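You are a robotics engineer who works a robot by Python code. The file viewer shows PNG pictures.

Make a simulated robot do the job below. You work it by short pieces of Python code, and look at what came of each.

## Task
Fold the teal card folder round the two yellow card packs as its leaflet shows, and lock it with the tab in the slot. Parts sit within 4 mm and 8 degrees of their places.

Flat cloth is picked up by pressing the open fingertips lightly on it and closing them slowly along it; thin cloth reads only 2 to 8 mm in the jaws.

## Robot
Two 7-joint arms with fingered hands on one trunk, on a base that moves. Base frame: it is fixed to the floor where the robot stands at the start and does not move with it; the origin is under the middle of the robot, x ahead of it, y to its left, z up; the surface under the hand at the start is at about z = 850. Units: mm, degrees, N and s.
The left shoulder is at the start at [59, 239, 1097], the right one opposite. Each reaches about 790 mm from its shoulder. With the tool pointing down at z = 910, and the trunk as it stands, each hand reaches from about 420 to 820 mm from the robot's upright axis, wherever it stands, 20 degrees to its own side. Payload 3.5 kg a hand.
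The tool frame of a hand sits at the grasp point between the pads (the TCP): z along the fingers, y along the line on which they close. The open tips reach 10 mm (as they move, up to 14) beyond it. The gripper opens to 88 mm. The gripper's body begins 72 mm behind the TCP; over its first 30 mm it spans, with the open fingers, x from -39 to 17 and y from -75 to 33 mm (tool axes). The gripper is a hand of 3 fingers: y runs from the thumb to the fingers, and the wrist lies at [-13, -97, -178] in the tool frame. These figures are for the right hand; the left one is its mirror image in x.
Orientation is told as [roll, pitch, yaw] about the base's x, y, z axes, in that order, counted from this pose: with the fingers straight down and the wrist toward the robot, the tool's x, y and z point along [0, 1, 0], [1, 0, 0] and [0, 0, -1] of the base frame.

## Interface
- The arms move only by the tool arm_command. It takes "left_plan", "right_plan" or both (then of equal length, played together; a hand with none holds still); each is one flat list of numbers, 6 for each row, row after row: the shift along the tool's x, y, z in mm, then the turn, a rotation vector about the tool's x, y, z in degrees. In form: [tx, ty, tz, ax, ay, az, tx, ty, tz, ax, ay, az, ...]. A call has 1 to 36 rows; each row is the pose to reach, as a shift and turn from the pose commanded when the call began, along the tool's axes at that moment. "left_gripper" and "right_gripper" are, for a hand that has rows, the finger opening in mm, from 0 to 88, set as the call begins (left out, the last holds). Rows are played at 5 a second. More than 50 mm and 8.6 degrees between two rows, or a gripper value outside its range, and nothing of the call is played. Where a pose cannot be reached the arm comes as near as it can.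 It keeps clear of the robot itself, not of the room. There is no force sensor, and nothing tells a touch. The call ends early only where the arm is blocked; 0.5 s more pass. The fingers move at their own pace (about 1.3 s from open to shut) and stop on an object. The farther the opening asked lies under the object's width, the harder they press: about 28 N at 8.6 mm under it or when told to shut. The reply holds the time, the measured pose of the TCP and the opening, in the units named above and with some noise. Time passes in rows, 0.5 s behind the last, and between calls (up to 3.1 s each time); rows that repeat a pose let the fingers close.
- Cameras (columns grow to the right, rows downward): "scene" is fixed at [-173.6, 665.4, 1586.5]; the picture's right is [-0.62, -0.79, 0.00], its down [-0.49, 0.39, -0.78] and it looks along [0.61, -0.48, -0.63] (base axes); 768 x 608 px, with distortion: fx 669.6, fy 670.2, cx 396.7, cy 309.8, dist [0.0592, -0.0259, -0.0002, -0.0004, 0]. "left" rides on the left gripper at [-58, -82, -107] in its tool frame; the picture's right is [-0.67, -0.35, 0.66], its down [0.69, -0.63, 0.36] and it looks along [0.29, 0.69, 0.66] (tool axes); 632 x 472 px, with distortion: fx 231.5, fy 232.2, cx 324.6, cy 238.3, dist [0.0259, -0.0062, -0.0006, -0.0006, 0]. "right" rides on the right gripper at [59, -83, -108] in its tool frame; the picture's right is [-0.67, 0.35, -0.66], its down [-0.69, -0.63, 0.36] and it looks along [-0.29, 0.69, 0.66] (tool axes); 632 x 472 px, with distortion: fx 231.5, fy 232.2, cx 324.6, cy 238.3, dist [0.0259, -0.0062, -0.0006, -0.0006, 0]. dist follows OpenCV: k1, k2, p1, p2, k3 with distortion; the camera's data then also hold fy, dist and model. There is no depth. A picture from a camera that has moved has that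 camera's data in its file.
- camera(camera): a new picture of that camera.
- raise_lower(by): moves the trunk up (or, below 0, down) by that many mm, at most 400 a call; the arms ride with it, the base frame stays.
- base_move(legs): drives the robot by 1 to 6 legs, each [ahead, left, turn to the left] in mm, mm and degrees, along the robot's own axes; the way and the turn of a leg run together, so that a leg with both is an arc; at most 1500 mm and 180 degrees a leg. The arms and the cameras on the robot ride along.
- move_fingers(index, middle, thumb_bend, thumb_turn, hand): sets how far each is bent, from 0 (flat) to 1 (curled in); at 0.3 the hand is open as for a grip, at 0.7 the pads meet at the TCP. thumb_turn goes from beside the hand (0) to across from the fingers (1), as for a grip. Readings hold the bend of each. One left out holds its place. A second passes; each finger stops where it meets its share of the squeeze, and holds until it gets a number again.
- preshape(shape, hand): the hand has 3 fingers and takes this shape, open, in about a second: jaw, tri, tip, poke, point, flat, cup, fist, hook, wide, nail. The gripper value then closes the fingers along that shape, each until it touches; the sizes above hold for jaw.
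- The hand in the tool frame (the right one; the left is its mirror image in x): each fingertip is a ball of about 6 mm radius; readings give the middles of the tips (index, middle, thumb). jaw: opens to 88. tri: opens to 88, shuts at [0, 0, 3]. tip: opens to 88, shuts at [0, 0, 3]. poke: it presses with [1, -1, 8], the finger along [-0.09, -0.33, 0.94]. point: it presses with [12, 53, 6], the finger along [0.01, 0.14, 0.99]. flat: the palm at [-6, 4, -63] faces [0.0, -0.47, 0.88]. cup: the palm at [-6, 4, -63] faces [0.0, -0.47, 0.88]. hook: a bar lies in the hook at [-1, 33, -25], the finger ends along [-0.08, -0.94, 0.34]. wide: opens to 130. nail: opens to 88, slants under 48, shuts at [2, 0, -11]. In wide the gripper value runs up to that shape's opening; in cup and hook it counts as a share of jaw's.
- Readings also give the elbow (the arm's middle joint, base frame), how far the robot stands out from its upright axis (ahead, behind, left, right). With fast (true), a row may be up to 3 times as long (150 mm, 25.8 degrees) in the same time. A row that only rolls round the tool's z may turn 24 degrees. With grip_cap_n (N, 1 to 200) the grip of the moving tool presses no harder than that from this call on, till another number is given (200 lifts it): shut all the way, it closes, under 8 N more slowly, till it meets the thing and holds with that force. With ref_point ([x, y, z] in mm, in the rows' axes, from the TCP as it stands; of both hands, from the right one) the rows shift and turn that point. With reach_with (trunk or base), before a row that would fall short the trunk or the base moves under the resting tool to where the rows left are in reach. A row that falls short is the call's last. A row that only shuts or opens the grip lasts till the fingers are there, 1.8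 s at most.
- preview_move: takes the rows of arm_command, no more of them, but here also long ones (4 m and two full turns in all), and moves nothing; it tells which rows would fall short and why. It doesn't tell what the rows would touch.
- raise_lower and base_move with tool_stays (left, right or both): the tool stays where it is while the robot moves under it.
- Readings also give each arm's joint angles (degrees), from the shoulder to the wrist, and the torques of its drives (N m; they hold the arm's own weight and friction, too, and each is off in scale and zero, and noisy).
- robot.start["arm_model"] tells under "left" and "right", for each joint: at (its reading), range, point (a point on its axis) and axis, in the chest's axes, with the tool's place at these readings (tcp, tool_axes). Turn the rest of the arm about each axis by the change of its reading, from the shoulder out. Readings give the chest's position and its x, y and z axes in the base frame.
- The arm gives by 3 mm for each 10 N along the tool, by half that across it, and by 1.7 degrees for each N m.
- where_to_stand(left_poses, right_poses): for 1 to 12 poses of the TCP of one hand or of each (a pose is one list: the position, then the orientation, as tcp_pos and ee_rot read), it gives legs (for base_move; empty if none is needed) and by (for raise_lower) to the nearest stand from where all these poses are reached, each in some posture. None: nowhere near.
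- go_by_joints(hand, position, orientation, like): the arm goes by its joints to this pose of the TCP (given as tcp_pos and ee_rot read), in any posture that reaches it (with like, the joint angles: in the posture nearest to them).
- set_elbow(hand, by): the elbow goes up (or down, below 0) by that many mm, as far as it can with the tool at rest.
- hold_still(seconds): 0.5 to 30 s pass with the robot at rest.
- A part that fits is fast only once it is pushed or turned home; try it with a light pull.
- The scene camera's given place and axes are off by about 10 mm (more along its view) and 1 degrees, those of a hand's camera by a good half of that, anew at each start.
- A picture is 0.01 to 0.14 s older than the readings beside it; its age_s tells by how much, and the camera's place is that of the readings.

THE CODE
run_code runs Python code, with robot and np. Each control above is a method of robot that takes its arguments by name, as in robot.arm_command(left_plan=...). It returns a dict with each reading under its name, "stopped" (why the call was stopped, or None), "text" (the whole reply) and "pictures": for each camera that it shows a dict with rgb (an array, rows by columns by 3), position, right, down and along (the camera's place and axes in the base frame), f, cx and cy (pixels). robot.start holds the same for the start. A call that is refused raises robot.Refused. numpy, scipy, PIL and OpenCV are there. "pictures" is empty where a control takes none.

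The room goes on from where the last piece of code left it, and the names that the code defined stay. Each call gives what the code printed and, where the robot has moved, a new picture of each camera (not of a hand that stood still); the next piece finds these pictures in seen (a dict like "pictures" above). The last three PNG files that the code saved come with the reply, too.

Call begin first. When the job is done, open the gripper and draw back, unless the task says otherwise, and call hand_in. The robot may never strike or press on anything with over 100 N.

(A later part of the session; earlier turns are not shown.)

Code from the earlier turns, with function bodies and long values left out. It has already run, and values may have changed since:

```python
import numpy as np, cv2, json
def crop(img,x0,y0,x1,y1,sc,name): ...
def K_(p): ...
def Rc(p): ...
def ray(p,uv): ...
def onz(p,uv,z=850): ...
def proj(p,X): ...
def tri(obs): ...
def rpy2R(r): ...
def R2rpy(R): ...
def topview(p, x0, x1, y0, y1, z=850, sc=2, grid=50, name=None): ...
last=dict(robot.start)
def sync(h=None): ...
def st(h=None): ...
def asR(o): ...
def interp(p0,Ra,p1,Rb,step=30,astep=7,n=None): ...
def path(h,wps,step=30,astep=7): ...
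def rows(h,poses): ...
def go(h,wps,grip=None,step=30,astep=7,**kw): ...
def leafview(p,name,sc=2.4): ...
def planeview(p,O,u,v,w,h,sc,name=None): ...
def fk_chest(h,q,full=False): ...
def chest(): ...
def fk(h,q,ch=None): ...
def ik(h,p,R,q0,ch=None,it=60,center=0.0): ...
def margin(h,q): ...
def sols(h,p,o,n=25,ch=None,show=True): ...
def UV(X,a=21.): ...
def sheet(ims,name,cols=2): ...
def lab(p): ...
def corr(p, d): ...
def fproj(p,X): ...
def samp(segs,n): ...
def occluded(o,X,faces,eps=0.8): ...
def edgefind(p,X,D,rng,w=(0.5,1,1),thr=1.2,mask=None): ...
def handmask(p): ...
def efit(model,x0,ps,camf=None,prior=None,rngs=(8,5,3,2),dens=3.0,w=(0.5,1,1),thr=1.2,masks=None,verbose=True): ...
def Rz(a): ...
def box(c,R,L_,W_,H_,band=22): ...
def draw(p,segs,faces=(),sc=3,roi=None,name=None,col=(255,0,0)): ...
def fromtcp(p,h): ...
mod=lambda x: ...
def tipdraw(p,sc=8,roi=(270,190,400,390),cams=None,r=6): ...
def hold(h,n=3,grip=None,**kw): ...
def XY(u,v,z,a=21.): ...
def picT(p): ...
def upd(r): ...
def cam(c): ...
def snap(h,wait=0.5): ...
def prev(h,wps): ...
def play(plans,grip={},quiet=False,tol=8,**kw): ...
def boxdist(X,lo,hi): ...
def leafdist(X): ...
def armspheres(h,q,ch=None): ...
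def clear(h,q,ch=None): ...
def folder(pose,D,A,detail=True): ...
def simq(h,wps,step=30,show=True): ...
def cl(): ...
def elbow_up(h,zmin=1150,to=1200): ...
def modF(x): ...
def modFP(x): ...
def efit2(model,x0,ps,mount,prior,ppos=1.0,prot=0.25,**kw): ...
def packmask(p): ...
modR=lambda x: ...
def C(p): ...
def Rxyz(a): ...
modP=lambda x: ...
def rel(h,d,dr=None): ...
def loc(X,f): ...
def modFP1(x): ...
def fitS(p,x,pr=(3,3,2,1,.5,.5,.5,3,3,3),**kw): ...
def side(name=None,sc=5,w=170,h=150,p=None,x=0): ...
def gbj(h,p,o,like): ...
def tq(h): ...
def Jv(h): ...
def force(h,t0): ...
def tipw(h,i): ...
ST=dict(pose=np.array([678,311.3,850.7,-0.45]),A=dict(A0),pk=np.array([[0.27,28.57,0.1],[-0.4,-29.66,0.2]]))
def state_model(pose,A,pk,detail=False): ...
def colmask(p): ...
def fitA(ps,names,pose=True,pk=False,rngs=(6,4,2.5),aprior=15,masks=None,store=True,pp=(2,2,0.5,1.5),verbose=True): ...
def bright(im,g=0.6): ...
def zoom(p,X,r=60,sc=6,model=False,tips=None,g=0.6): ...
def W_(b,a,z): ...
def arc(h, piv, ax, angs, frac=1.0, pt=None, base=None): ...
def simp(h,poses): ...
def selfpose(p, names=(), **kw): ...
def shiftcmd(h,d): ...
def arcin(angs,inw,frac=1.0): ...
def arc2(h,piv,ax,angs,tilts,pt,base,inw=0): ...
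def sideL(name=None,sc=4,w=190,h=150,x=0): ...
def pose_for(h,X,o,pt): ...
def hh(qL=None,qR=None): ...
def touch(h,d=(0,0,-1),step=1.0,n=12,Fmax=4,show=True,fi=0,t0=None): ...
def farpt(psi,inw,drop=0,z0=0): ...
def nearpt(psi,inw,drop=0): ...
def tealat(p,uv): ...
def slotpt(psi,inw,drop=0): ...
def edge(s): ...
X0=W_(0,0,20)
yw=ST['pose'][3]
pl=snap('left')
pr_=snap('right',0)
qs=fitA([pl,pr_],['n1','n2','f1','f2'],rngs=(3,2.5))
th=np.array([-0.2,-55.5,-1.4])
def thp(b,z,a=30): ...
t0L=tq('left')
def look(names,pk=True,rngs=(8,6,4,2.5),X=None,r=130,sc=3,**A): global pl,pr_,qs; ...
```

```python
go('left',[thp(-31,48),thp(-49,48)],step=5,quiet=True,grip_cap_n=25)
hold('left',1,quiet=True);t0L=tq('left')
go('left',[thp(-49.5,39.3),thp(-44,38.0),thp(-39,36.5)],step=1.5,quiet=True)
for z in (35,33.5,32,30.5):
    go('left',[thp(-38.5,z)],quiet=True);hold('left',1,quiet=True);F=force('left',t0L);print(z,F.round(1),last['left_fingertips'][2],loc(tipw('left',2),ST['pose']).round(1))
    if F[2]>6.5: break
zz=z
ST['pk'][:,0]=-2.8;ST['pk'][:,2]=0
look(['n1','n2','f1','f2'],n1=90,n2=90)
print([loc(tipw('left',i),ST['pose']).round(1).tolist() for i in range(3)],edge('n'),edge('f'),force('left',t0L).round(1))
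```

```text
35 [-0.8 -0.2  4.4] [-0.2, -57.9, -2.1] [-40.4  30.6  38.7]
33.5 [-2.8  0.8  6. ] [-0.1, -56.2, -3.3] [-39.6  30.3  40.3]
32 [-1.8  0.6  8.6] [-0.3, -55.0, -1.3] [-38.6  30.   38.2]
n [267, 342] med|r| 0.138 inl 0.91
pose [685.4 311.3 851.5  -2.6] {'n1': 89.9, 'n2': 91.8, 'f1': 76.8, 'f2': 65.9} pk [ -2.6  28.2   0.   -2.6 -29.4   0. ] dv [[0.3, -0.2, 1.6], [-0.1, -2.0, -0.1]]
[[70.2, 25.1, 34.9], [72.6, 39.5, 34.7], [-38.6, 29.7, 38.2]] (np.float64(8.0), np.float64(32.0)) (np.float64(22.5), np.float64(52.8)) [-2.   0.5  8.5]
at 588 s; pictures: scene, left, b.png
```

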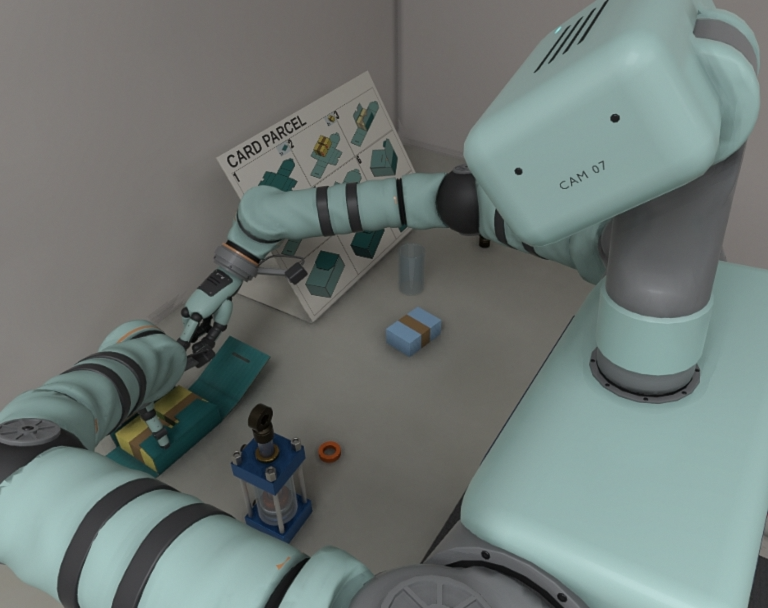

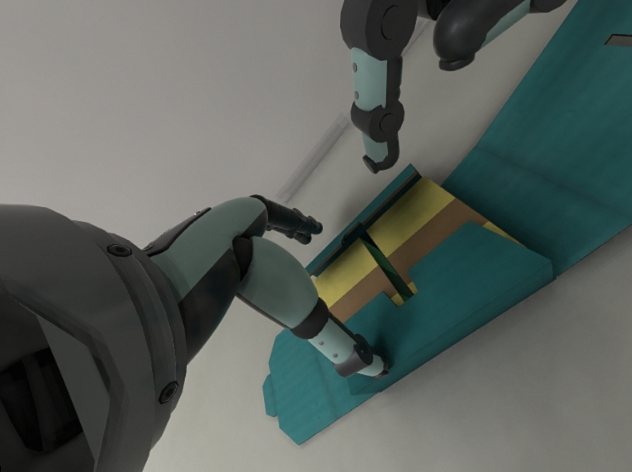

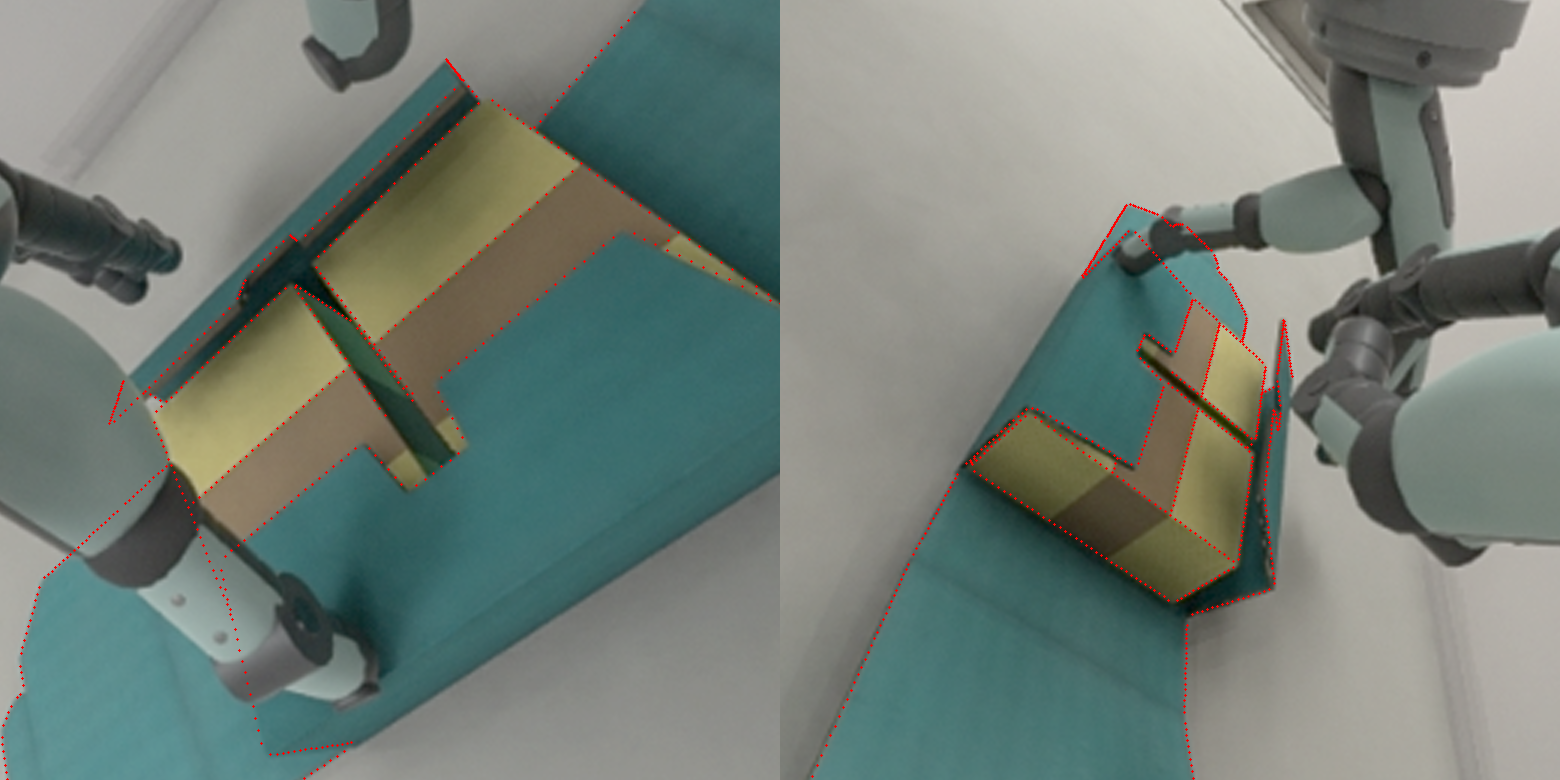

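```python
go('left',[thp(-34,32)],step=1.0)
ST['pk'][:,0]=-1
look(['n1','n2','f1','f2'],n1=94,n2=89)
print([loc(tipw('left',i),ST['pose']).round(1).tolist() for i in range(3)],edge('n'),edge('f'),force('left',t0L).round(1))
```

```text
l [707.7, 341.7, 886.5] [-0.1, 1.0, -2.2] err [-0.5  1.2  4.4] [-0.1  1.   0.3] gap 97.2 j [  93   27 -101   69   76  -57   94] elb [452.0, 562.0, 1191.0]
n [253, 343] med|r| 0.156 inl 0.91
pose [685.8 311.2 851.6  -2.6] {'n1': 97.2, 'n2': 84.4, 'f1': 74.8, 'f2': 69.4} pk [  1.3  28.2  -0.2   1.2 -29.4   0.1] dv [[0.6, -0.0, 1.4], [-0.1, -1.6, 0.0]]
[[73.6, 27.9, 32.2], [76.4, 41.5, 33.0], [-36.6, 31.2, 37.1]] (np.float64(3.8), np.float64(31.8)) (np.float64(23.1), np.float64(51.9)) [-2.5  1.5  8. ]
at 589 s; pictures: scene, left, b.png
```

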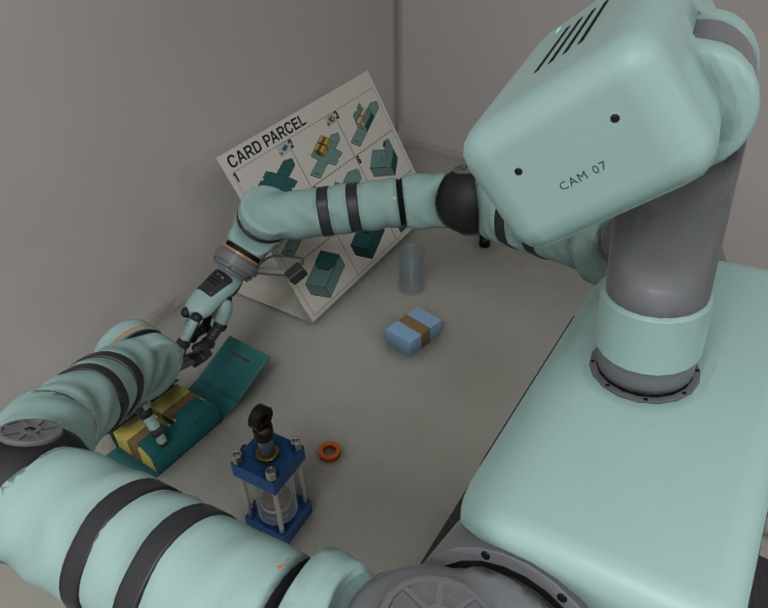

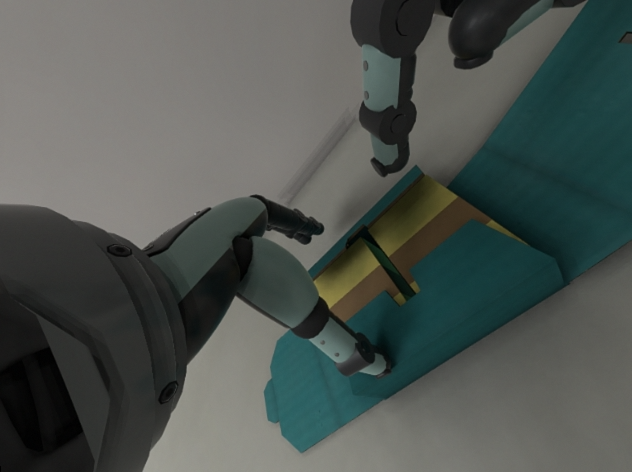

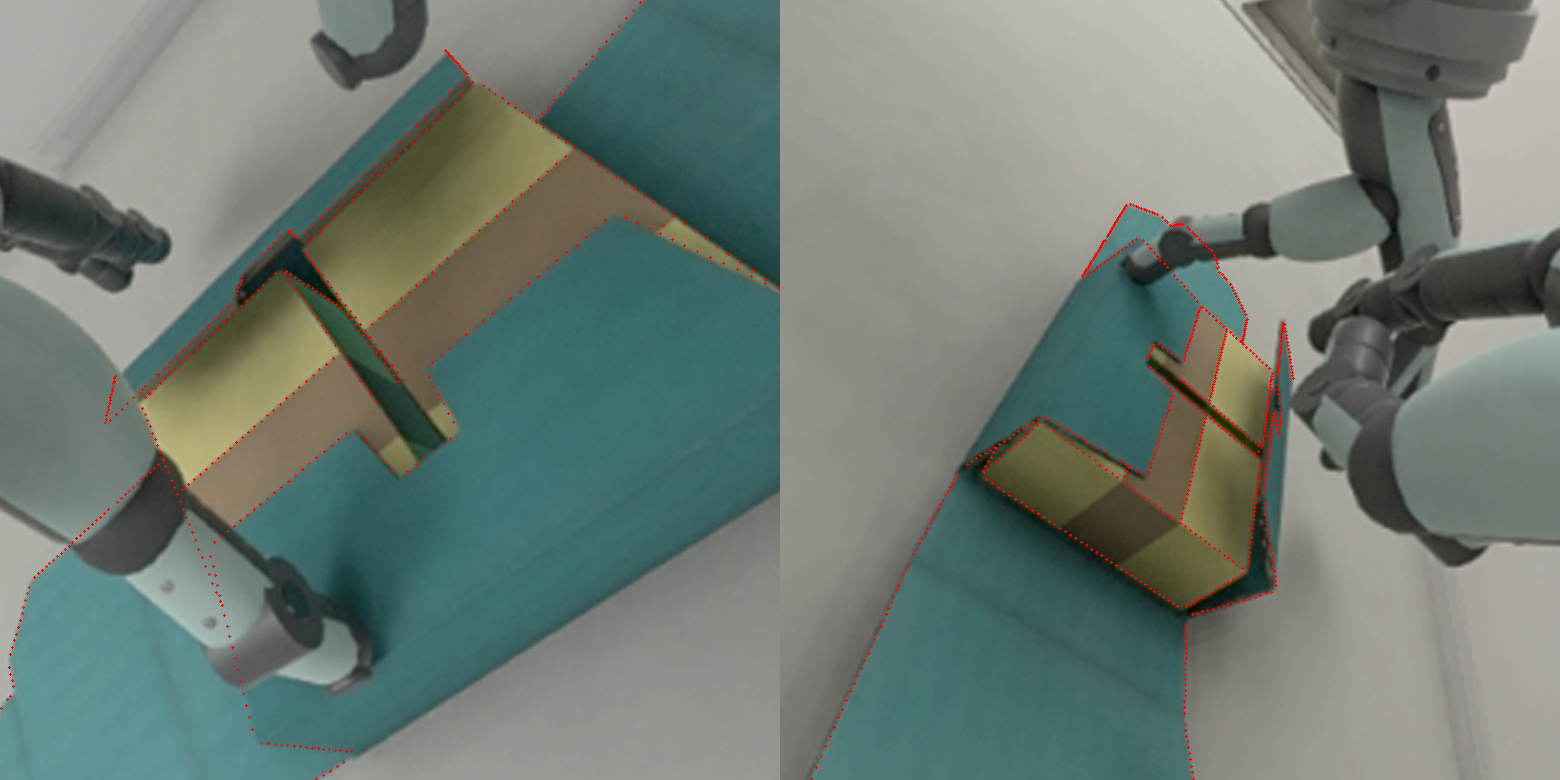

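```python
import time
t=time.time()
upd(robot.hold_still(seconds=30)); print(time.time()-t)
look(['n1','n2','f1','f2'],rngs=(4,2.5))
go('left',[thp(-35,38),thp(-42,44),thp(-42,56)],step=2.5)
look(['n1','n2','f1','f2'],n1=78,n2=79)
```

```text
32.32697296142578
n [252, 348] med|r| 0.147 inl 0.88
pose [685.7 311.1 851.7  -2.6] {'n1': 98.5, 'n2': 83.0, 'f1': 74.3, 'f2': 70.0} pk [  2.5  28.1  -0.1   2.4 -29.4   0.1] dv [[0.3, -0.3, 1.4], [-0.2, -2.0, 0.1]]
l [701.3, 342.0, 906.6] [0.0, 0.2, -2.3] err [0.8 1.3 0.3] [0.  0.2 0.2] gap 94.3 j [  95   30 -101   75   76  -60   98] elb [449.0, 572.0, 1207.0]
n [294, 358] med|r| 0.171 inl 0.92
pose [684.8 310.9 851.5  -2.5] {'n1': 75.9, 'n2': 80.0, 'f1': 77.1, 'f2': 65.5} pk [  2.4  28.   -0.    2.3 -29.4  -0.1] dv [[-0.6, -0.5, 0.2], [0.1, -0.7, -0.5]]
at 623 s; pictures: scene, left, b.png
```

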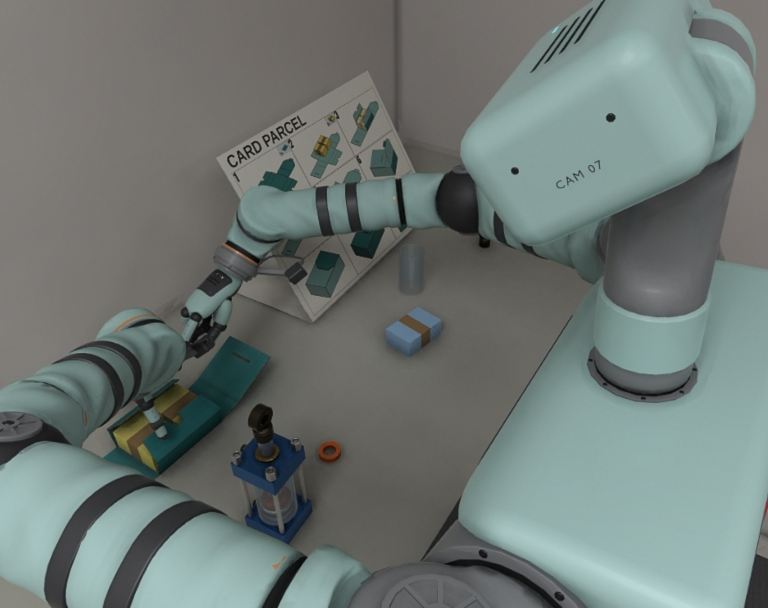

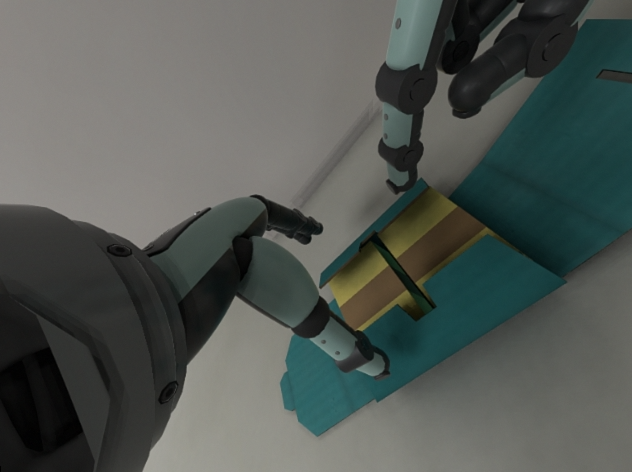

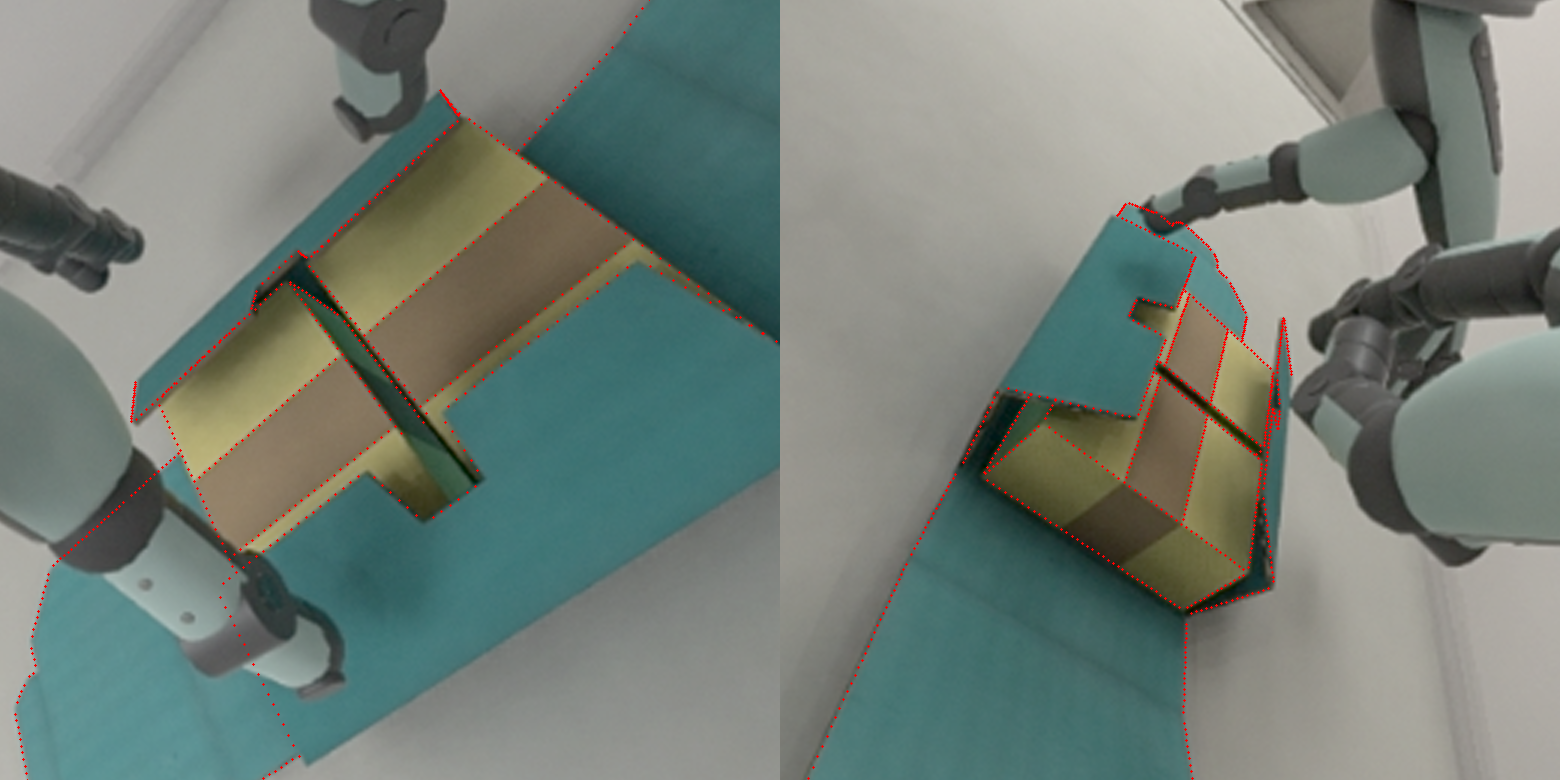

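```python
fp=np.array([2,54.6,0.6])
def fgp(b,z,a=30): return pose_for('left',W_(b,a,z),[0,0,yw],fp)
go('left',[fgp(60,60),fgp(49,52),fgp(49,46)],step=6,quiet=True)
hold('left',1,quiet=True);t0L=tq('left')
print([loc(tipw('left',i),ST['pose']).round(1).tolist() for i in range(3)])
go('left',[fgp(48.5,40),fgp(44,38.3),fgp(39.5,36.8)],step=1.5,quiet=True)
for z in (35.5,34,32.5,31):
    go('left',[fgp(39,z)],quiet=True);hold('left',1,quiet=True);F=force('left',t0L);print(z,F.round(1),[loc(tipw('left',i),ST['pose']).round(1).tolist() for i in range(2)])
    if F[2]>6: break
zz=z
look(['n1','n2','f1','f2'],f1=89,f2=90);cl()
```

```text
[[47.1, 24.5, 47.0], [50.0, 38.1, 47.9], [-64.2, 29.8, 50.7]]
35.5 [1.7 0.5 3.1] [[42.6, 23.8, 39.0], [43.9, 37.7, 38.0]]
34 [1.4 0.9 5.6] [[42.8, 24.8, 37.3], [43.1, 38.7, 37.2]]
32.5 [1.1 0.1 1.1] [[40.4, 24.0, 34.4], [40.6, 37.9, 33.1]]
31 [ 1.  -0.1 -0.2] [[42.1, 24.2, 33.7], [41.7, 38.2, 31.5]]
n [231, 329] med|r| 0.158 inl 0.91
pose [682.2 310.2 851.3  -1. ] {'n1': 75.5, 'n2': 80.2, 'f1': 92.7, 'f2': 66.4} pk [  1.   28.1  -0.2   1.  -29.4   0. ] dv [[-0.3, 0.2, 0.2], [0.5, -0.1, -0.4]]
clear {'left': ('cyltop', 31), 'right': ('leaf', 71)}
at 633 s; pictures: scene, left, b.png
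```

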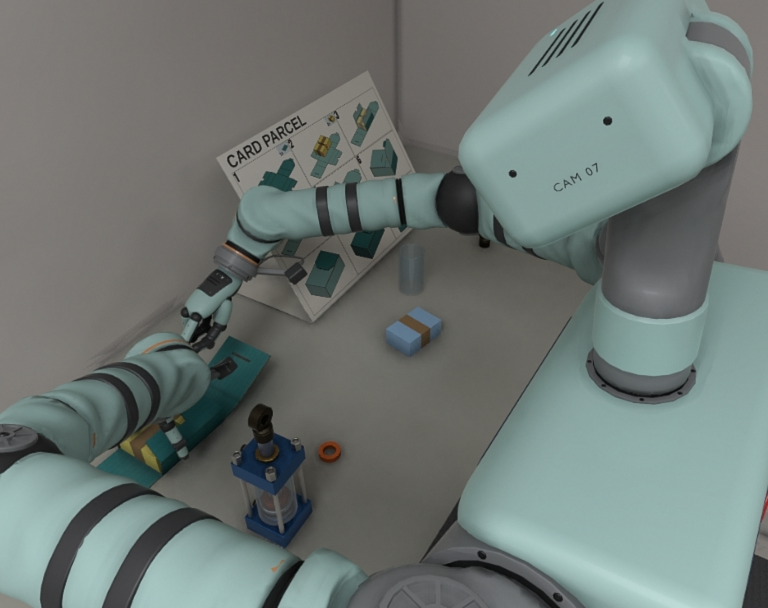

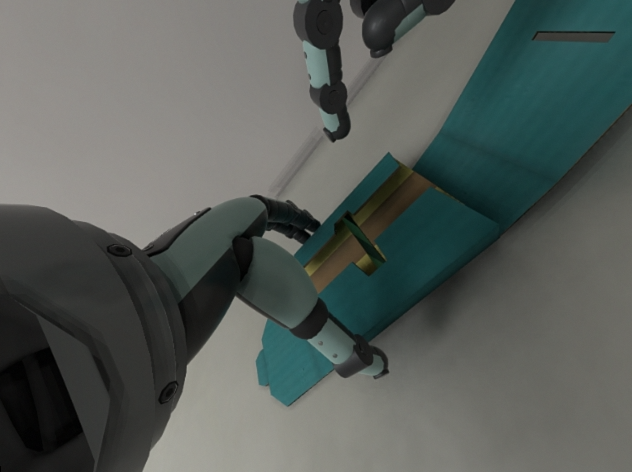

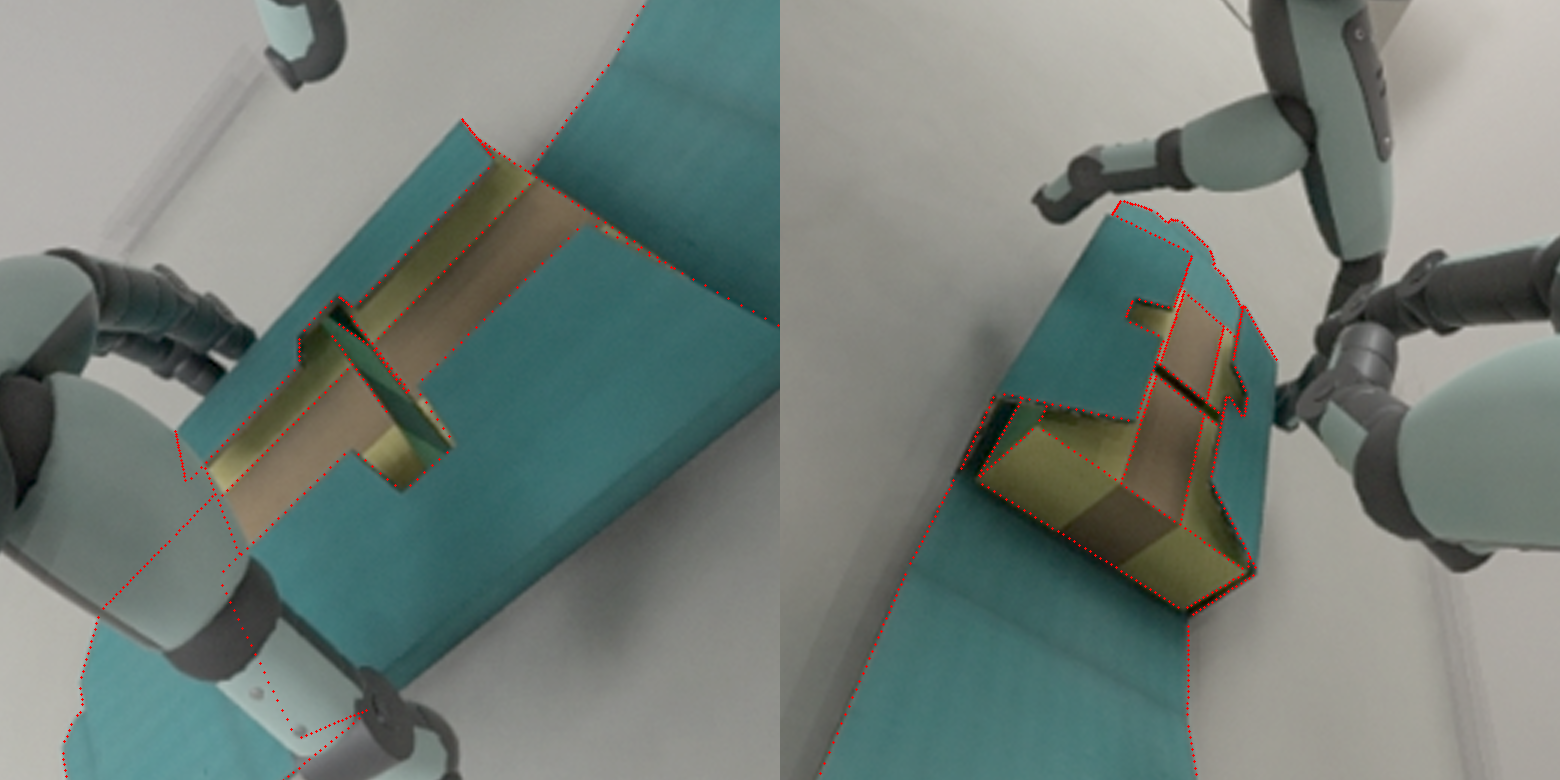

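```python
yw=ST['pose'][3]
go('left',[fgp(56,36),fgp(56,62,36)],step=4,quiet=True)
go('left',[(W_(0,36,62),[0,0,yw])],step=8,quiet=True)
hold('left',4,grip=76)
print(last['left_fingertips'],last['left_bend'])
t0L=tq('left')
go('left',[(W_(0,36,47),[0,0,yw])],step=3)
look(['n1','n2','f1','f2'],f1=78,f2=68,n1=76,n2=80)
print([loc(tipw('left',i),ST['pose']).round(1).tolist() for i in range(3)],edge('n'),edge('f'),force('left',t0L).round(1))
```

```text
l [684.3, 347.6, 914.0] [0.1, -0.2, -0.9] err [1.5 1.4 0.7] [ 0.1 -0.2  0.1] gap 76.8 j [  97   32 -103   82   75  -62  104] elb [449.0, 581.0, 1221.0]
[[-4.6, 42.6, 2.5], [9.0, 44.4, 2.5], [-0.8, -44.6, 2.2]] [0.36, 0.35, 0.33, 0.99]
l [683.6, 346.6, 897.9] [0.1, -0.2, -0.9] err [ 0.8  0.4 -0.4] [ 0.1 -0.2  0.1] gap 76.2 j [  96   32 -103   81   73  -61  105] elb [451.0, 577.0, 1208.0]
n [293, 354] med|r| 0.155 inl 0.9
pose [682.6 310.3 851.4  -1. ] {'n1': 75.6, 'n2': 80.5, 'f1': 77.3, 'f2': 65.2} pk [  1.1  28.1  -0.1   0.9 -29.5   0. ] dv [[0.4, 0.5, -0.1], [0.6, 0.1, 0.0]]
[[45.4, 30.9, 43.9], [44.9, 45.4, 44.3], [-44.1, 35.6, 44.3]] (np.float64(19.1), np.float64(45.8)) (np.float64(22.2), np.float64(53.0)) [-0.2 -0.   0.2]
at 639 s; pictures: scene, left, b.png
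```

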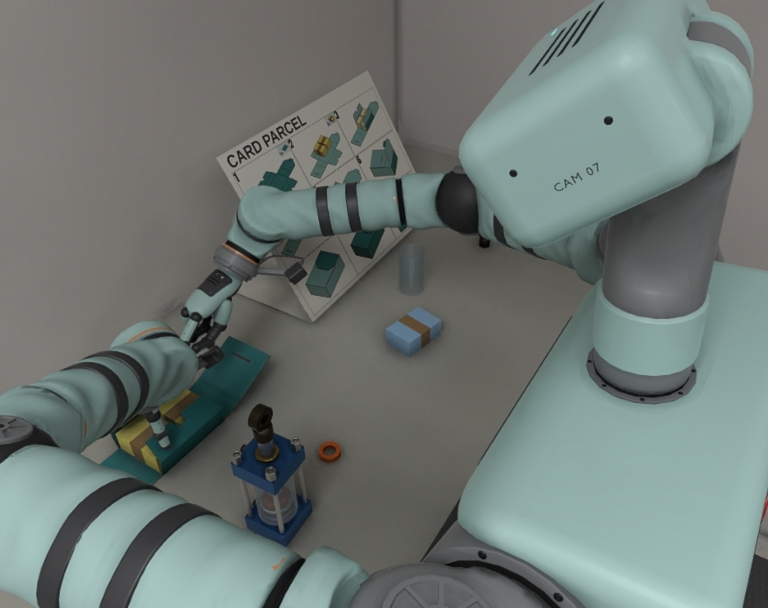

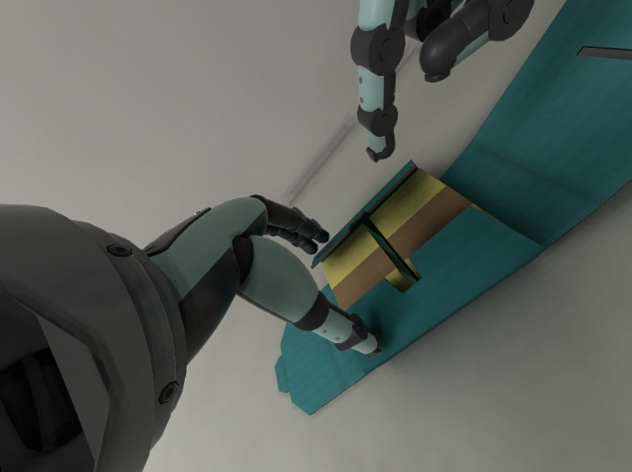

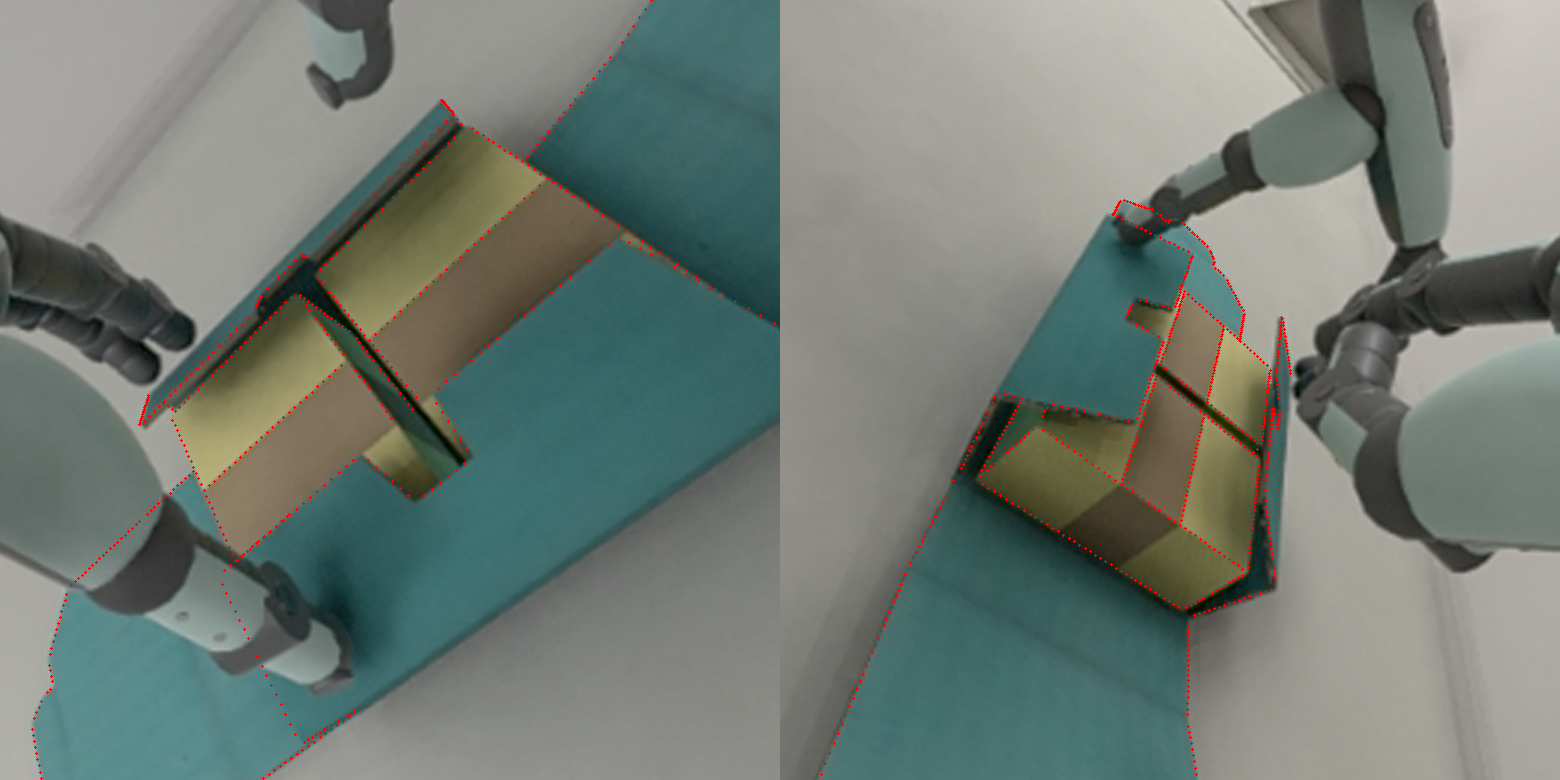

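```python
go('left',[(W_(0,36,45.5),[0,0,yw])],step=3,quiet=True)
hold('left',4,grip=62,quiet=True)
go('left',[(W_(0,36,44),[0,0,yw])],step=1)
look(['n1','n2','f1','f2'],f1=88,f2=78,n1=85,n2=84)
print(last['left_fingertips'],last['left_bend'])
print([loc(tipw('left',i),ST['pose']).round(1).tolist() for i in range(3)],edge('n'),edge('f'),force('left',t0L).round(1))
```

```text
l [683.8, 347.2, 896.7] [0.1, -0.1, -0.9] err [0.6 0.9 1.3] [ 0.1 -0.1  0.1] gap 60.0 j [  96   31 -103   80   72  -61  105] elb [449.0, 579.0, 1208.0]
n [254, 358] med|r| 0.187 inl 0.95
pose [681.8 310.7 851.3  -0.9] {'n1': 79.2, 'n2': 88.2, 'f1': 84.9, 'f2': 70.7} pk [  1.2  28.1   0.    1.1 -29.5   0. ] dv [[0.0, -1.1, 0.3], [-0.1, -0.4, -0.1]]
[[-5.1, 36.0, 3.3], [9.5, 35.3, 3.3], [0.0, -36.3, 3.0]] [0.43, 0.43, 0.42, 0.99]
[[37.4, 31.5, 42.0], [36.7, 46.1, 42.0], [-34.9, 36.6, 42.2]] (np.float64(14.9), np.float64(39.8)) (np.float64(13.9), np.float64(47.0)) [ 0.7 -0.6  2.6]
at 643 s; pictures: scene, left, b.png
```

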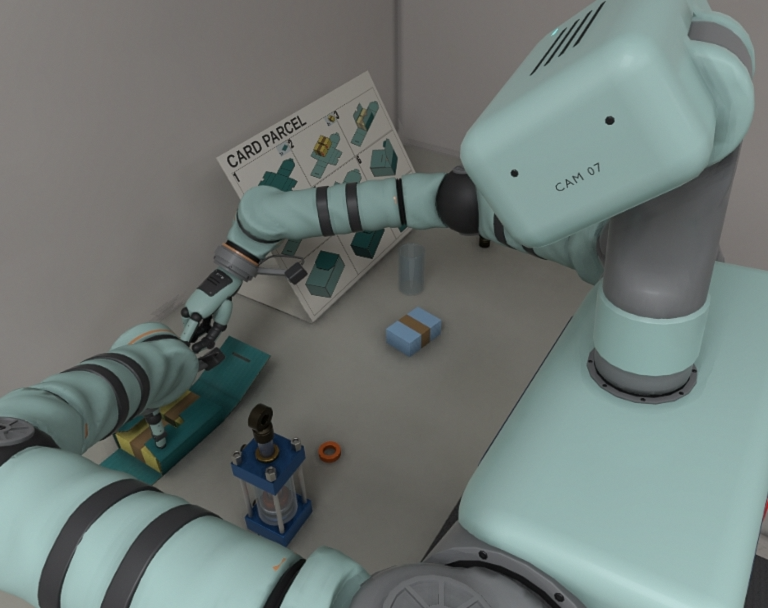

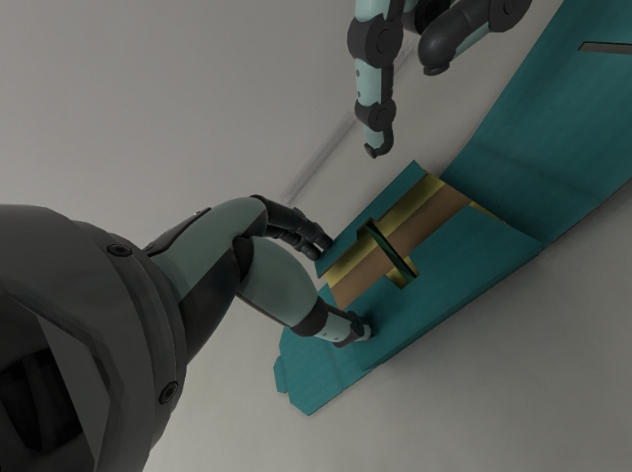

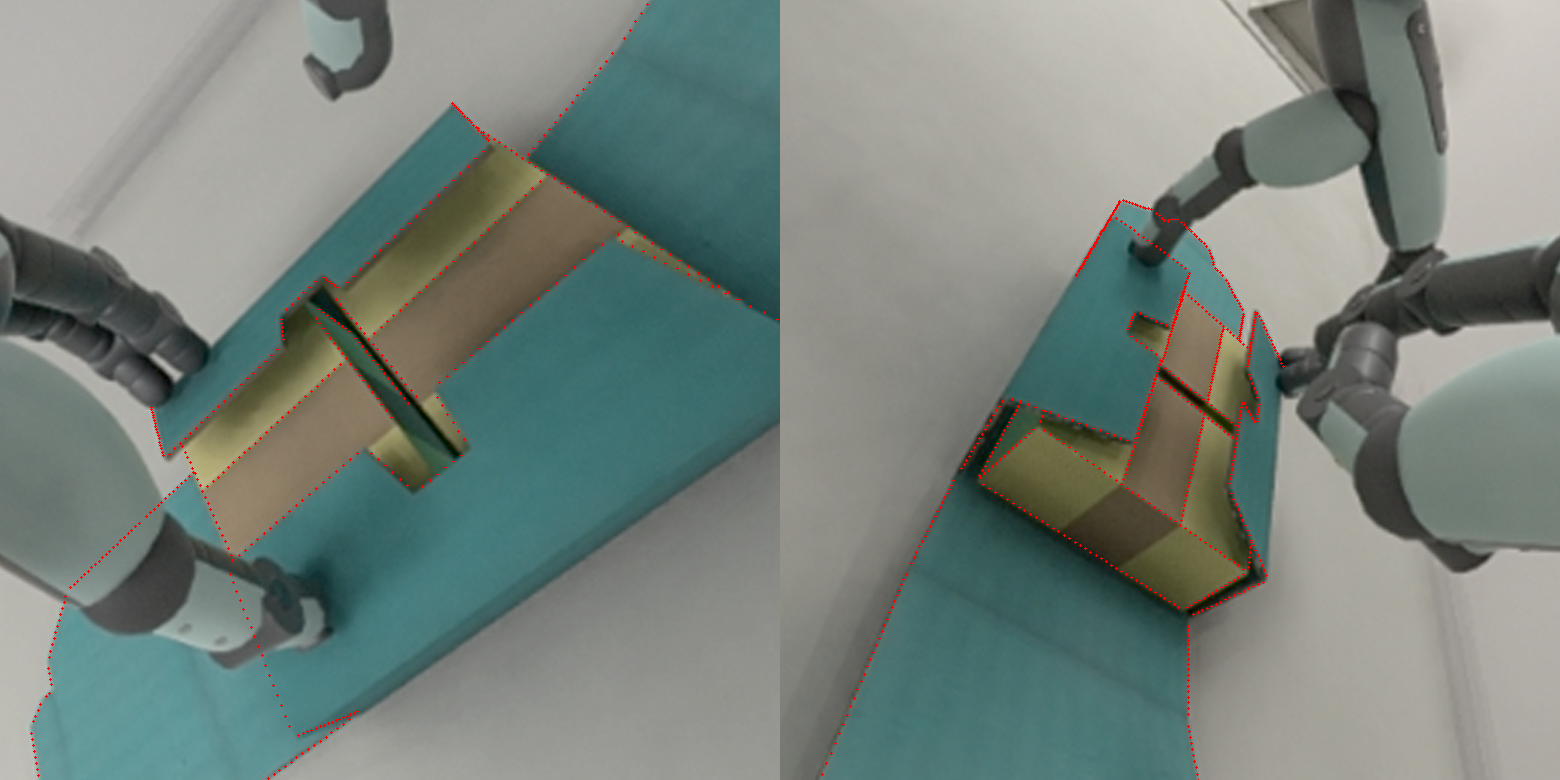

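```python
hold('left',4,grip=50)
look(['n1','n2','f1','f2'],f1=91,f2=75,n1=87,n2=85)
print(last['left_fingertips'],last['left_bend'])
print([loc(tipw('left',i),ST['pose']).round(1).tolist() for i in range(3)],edge('n'),edge('f'),force('left',t0L).round(1))
```

```text
l [683.8, 347.1, 896.3] [0.1, -0.2, -1.0] err [0.6 0.8 0.9] [ 0.1 -0.2 -0. ] gap 55.2 j [  95   31 -103   80   72  -61  105] elb [450.0, 580.0, 1210.0]
n [239, 309] med|r| 0.204 inl 0.87
pose [681.4 311.  851.3  -0.9] {'n1': 93.6, 'n2': 121.1, 'f1': 80.0, 'f2': 93.1} pk [  7.8  27.3  -2.2  -2.2 -29.5  -0.3] dv [[0.1, -0.5, 0.2], [0.1, -0.8, -0.1]]
[[-4.7, 31.0, 3.1], [9.5, 31.6, 3.2], [-0.1, -32.9, 2.1]] [0.47, 0.47, 0.48, 0.99]
[[32.8, 31.4, 41.9], [33.5, 45.6, 41.9], [-31.1, 36.1, 42.7]] (np.float64(12.0), np.float64(13.5)) (np.float64(13.9), np.float64(36.6)) [-0.3 -0.   3. ]
at 645 s; pictures: scene, left, b.png
```

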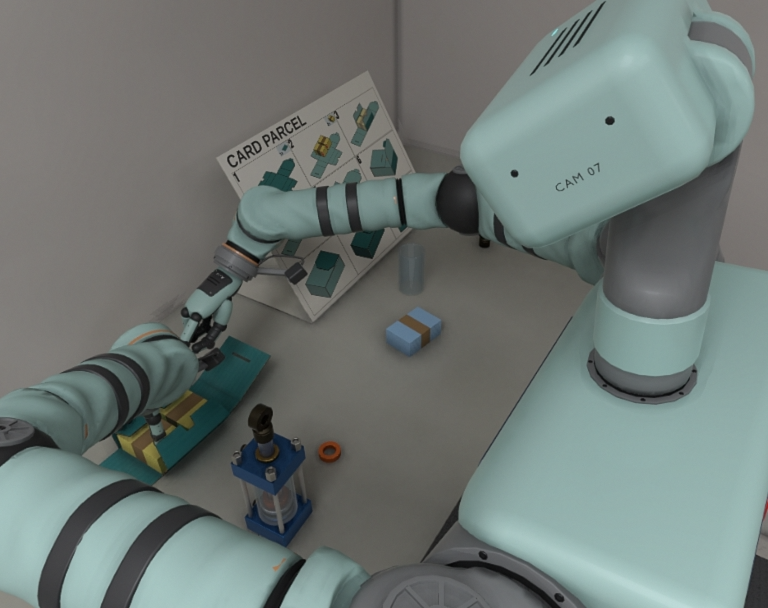

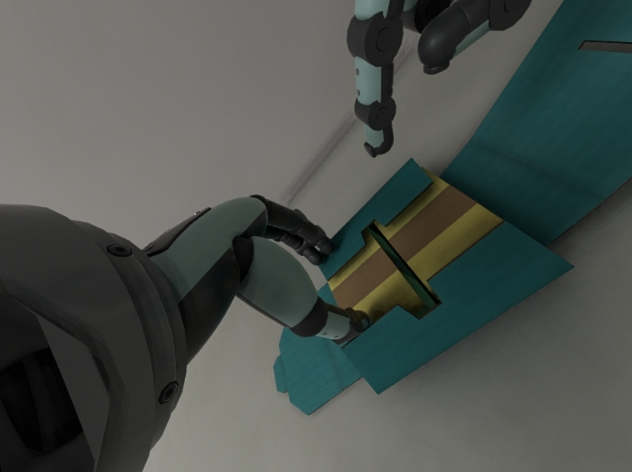

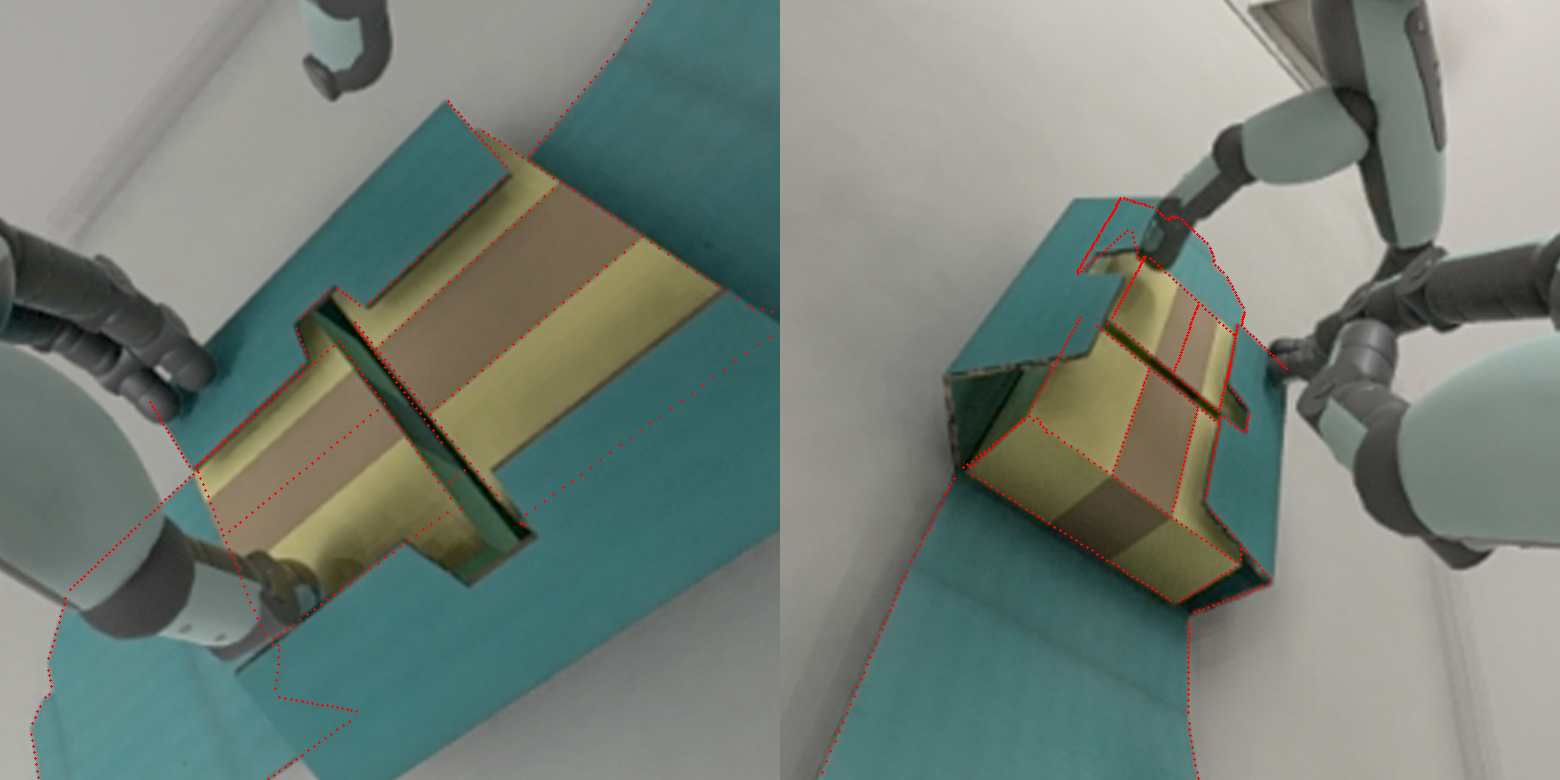

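```python
ST['pk'][:]=[[-2.2,28.1,0],[-2.2,-29.5,0]]
ST['A'].update(n1=52,n2=92,f1=80,f2=93)
qs=fitA([pl,pr_],['n1','n2','f1','f2'],pk=True,rngs=(12,8,6,4,2.5))
go('left',[rel('left',[0,0,10])],step=2.5,quiet=True,grip_cap_n=8)
go('left',[rel('left',[0,0,20])],step=5)
look(['n1','n2','f1','f2'],f1=76,f2=68,n1=73,n2=80)
print(last['left_fingertips'],last['left_bend'])
```

```text
n [268, 338] med|r| 0.162 inl 0.94
pose [681.5 311.  851.3  -1. ] {'n1': 53.0, 'n2': 75.6, 'f1': 80.0, 'f2': 93.1} pk [ -2.1  28.   -0.   -2.2 -29.6  -0.2] dv [[0.1, -0.8, 0.2], [-0.3, -0.8, 0.0]]
l [685.5, 346.5, 924.5] [0.1, -0.1, -1.0] err [ 2.3  0.2 -0.9] [ 0.1 -0.1 -0. ] gap 50.0 j [  98   33 -102   82   76  -63  104] elb [446.0, 587.0, 1226.0]
n [308, 336] med|r| 0.164 inl 0.9
pose [681.6 310.4 851.3  -0.9] {'n1': 80.1, 'n2': 48.5, 'f1': 76.5, 'f2': 68.2} pk [ -2.1  28.1   0.   -2.2 -29.6  -0.2] dv [[-0.1, -0.0, 0.6], [-0.0, -0.4, -0.3]]
[[-4.7, 31.0, 3.1], [9.9, 32.3, 3.2], [-0.2, -32.2, 1.4]] [0.47, 0.47, 0.48, 0.99]
at 648 s; pictures: scene, left, b.png
```

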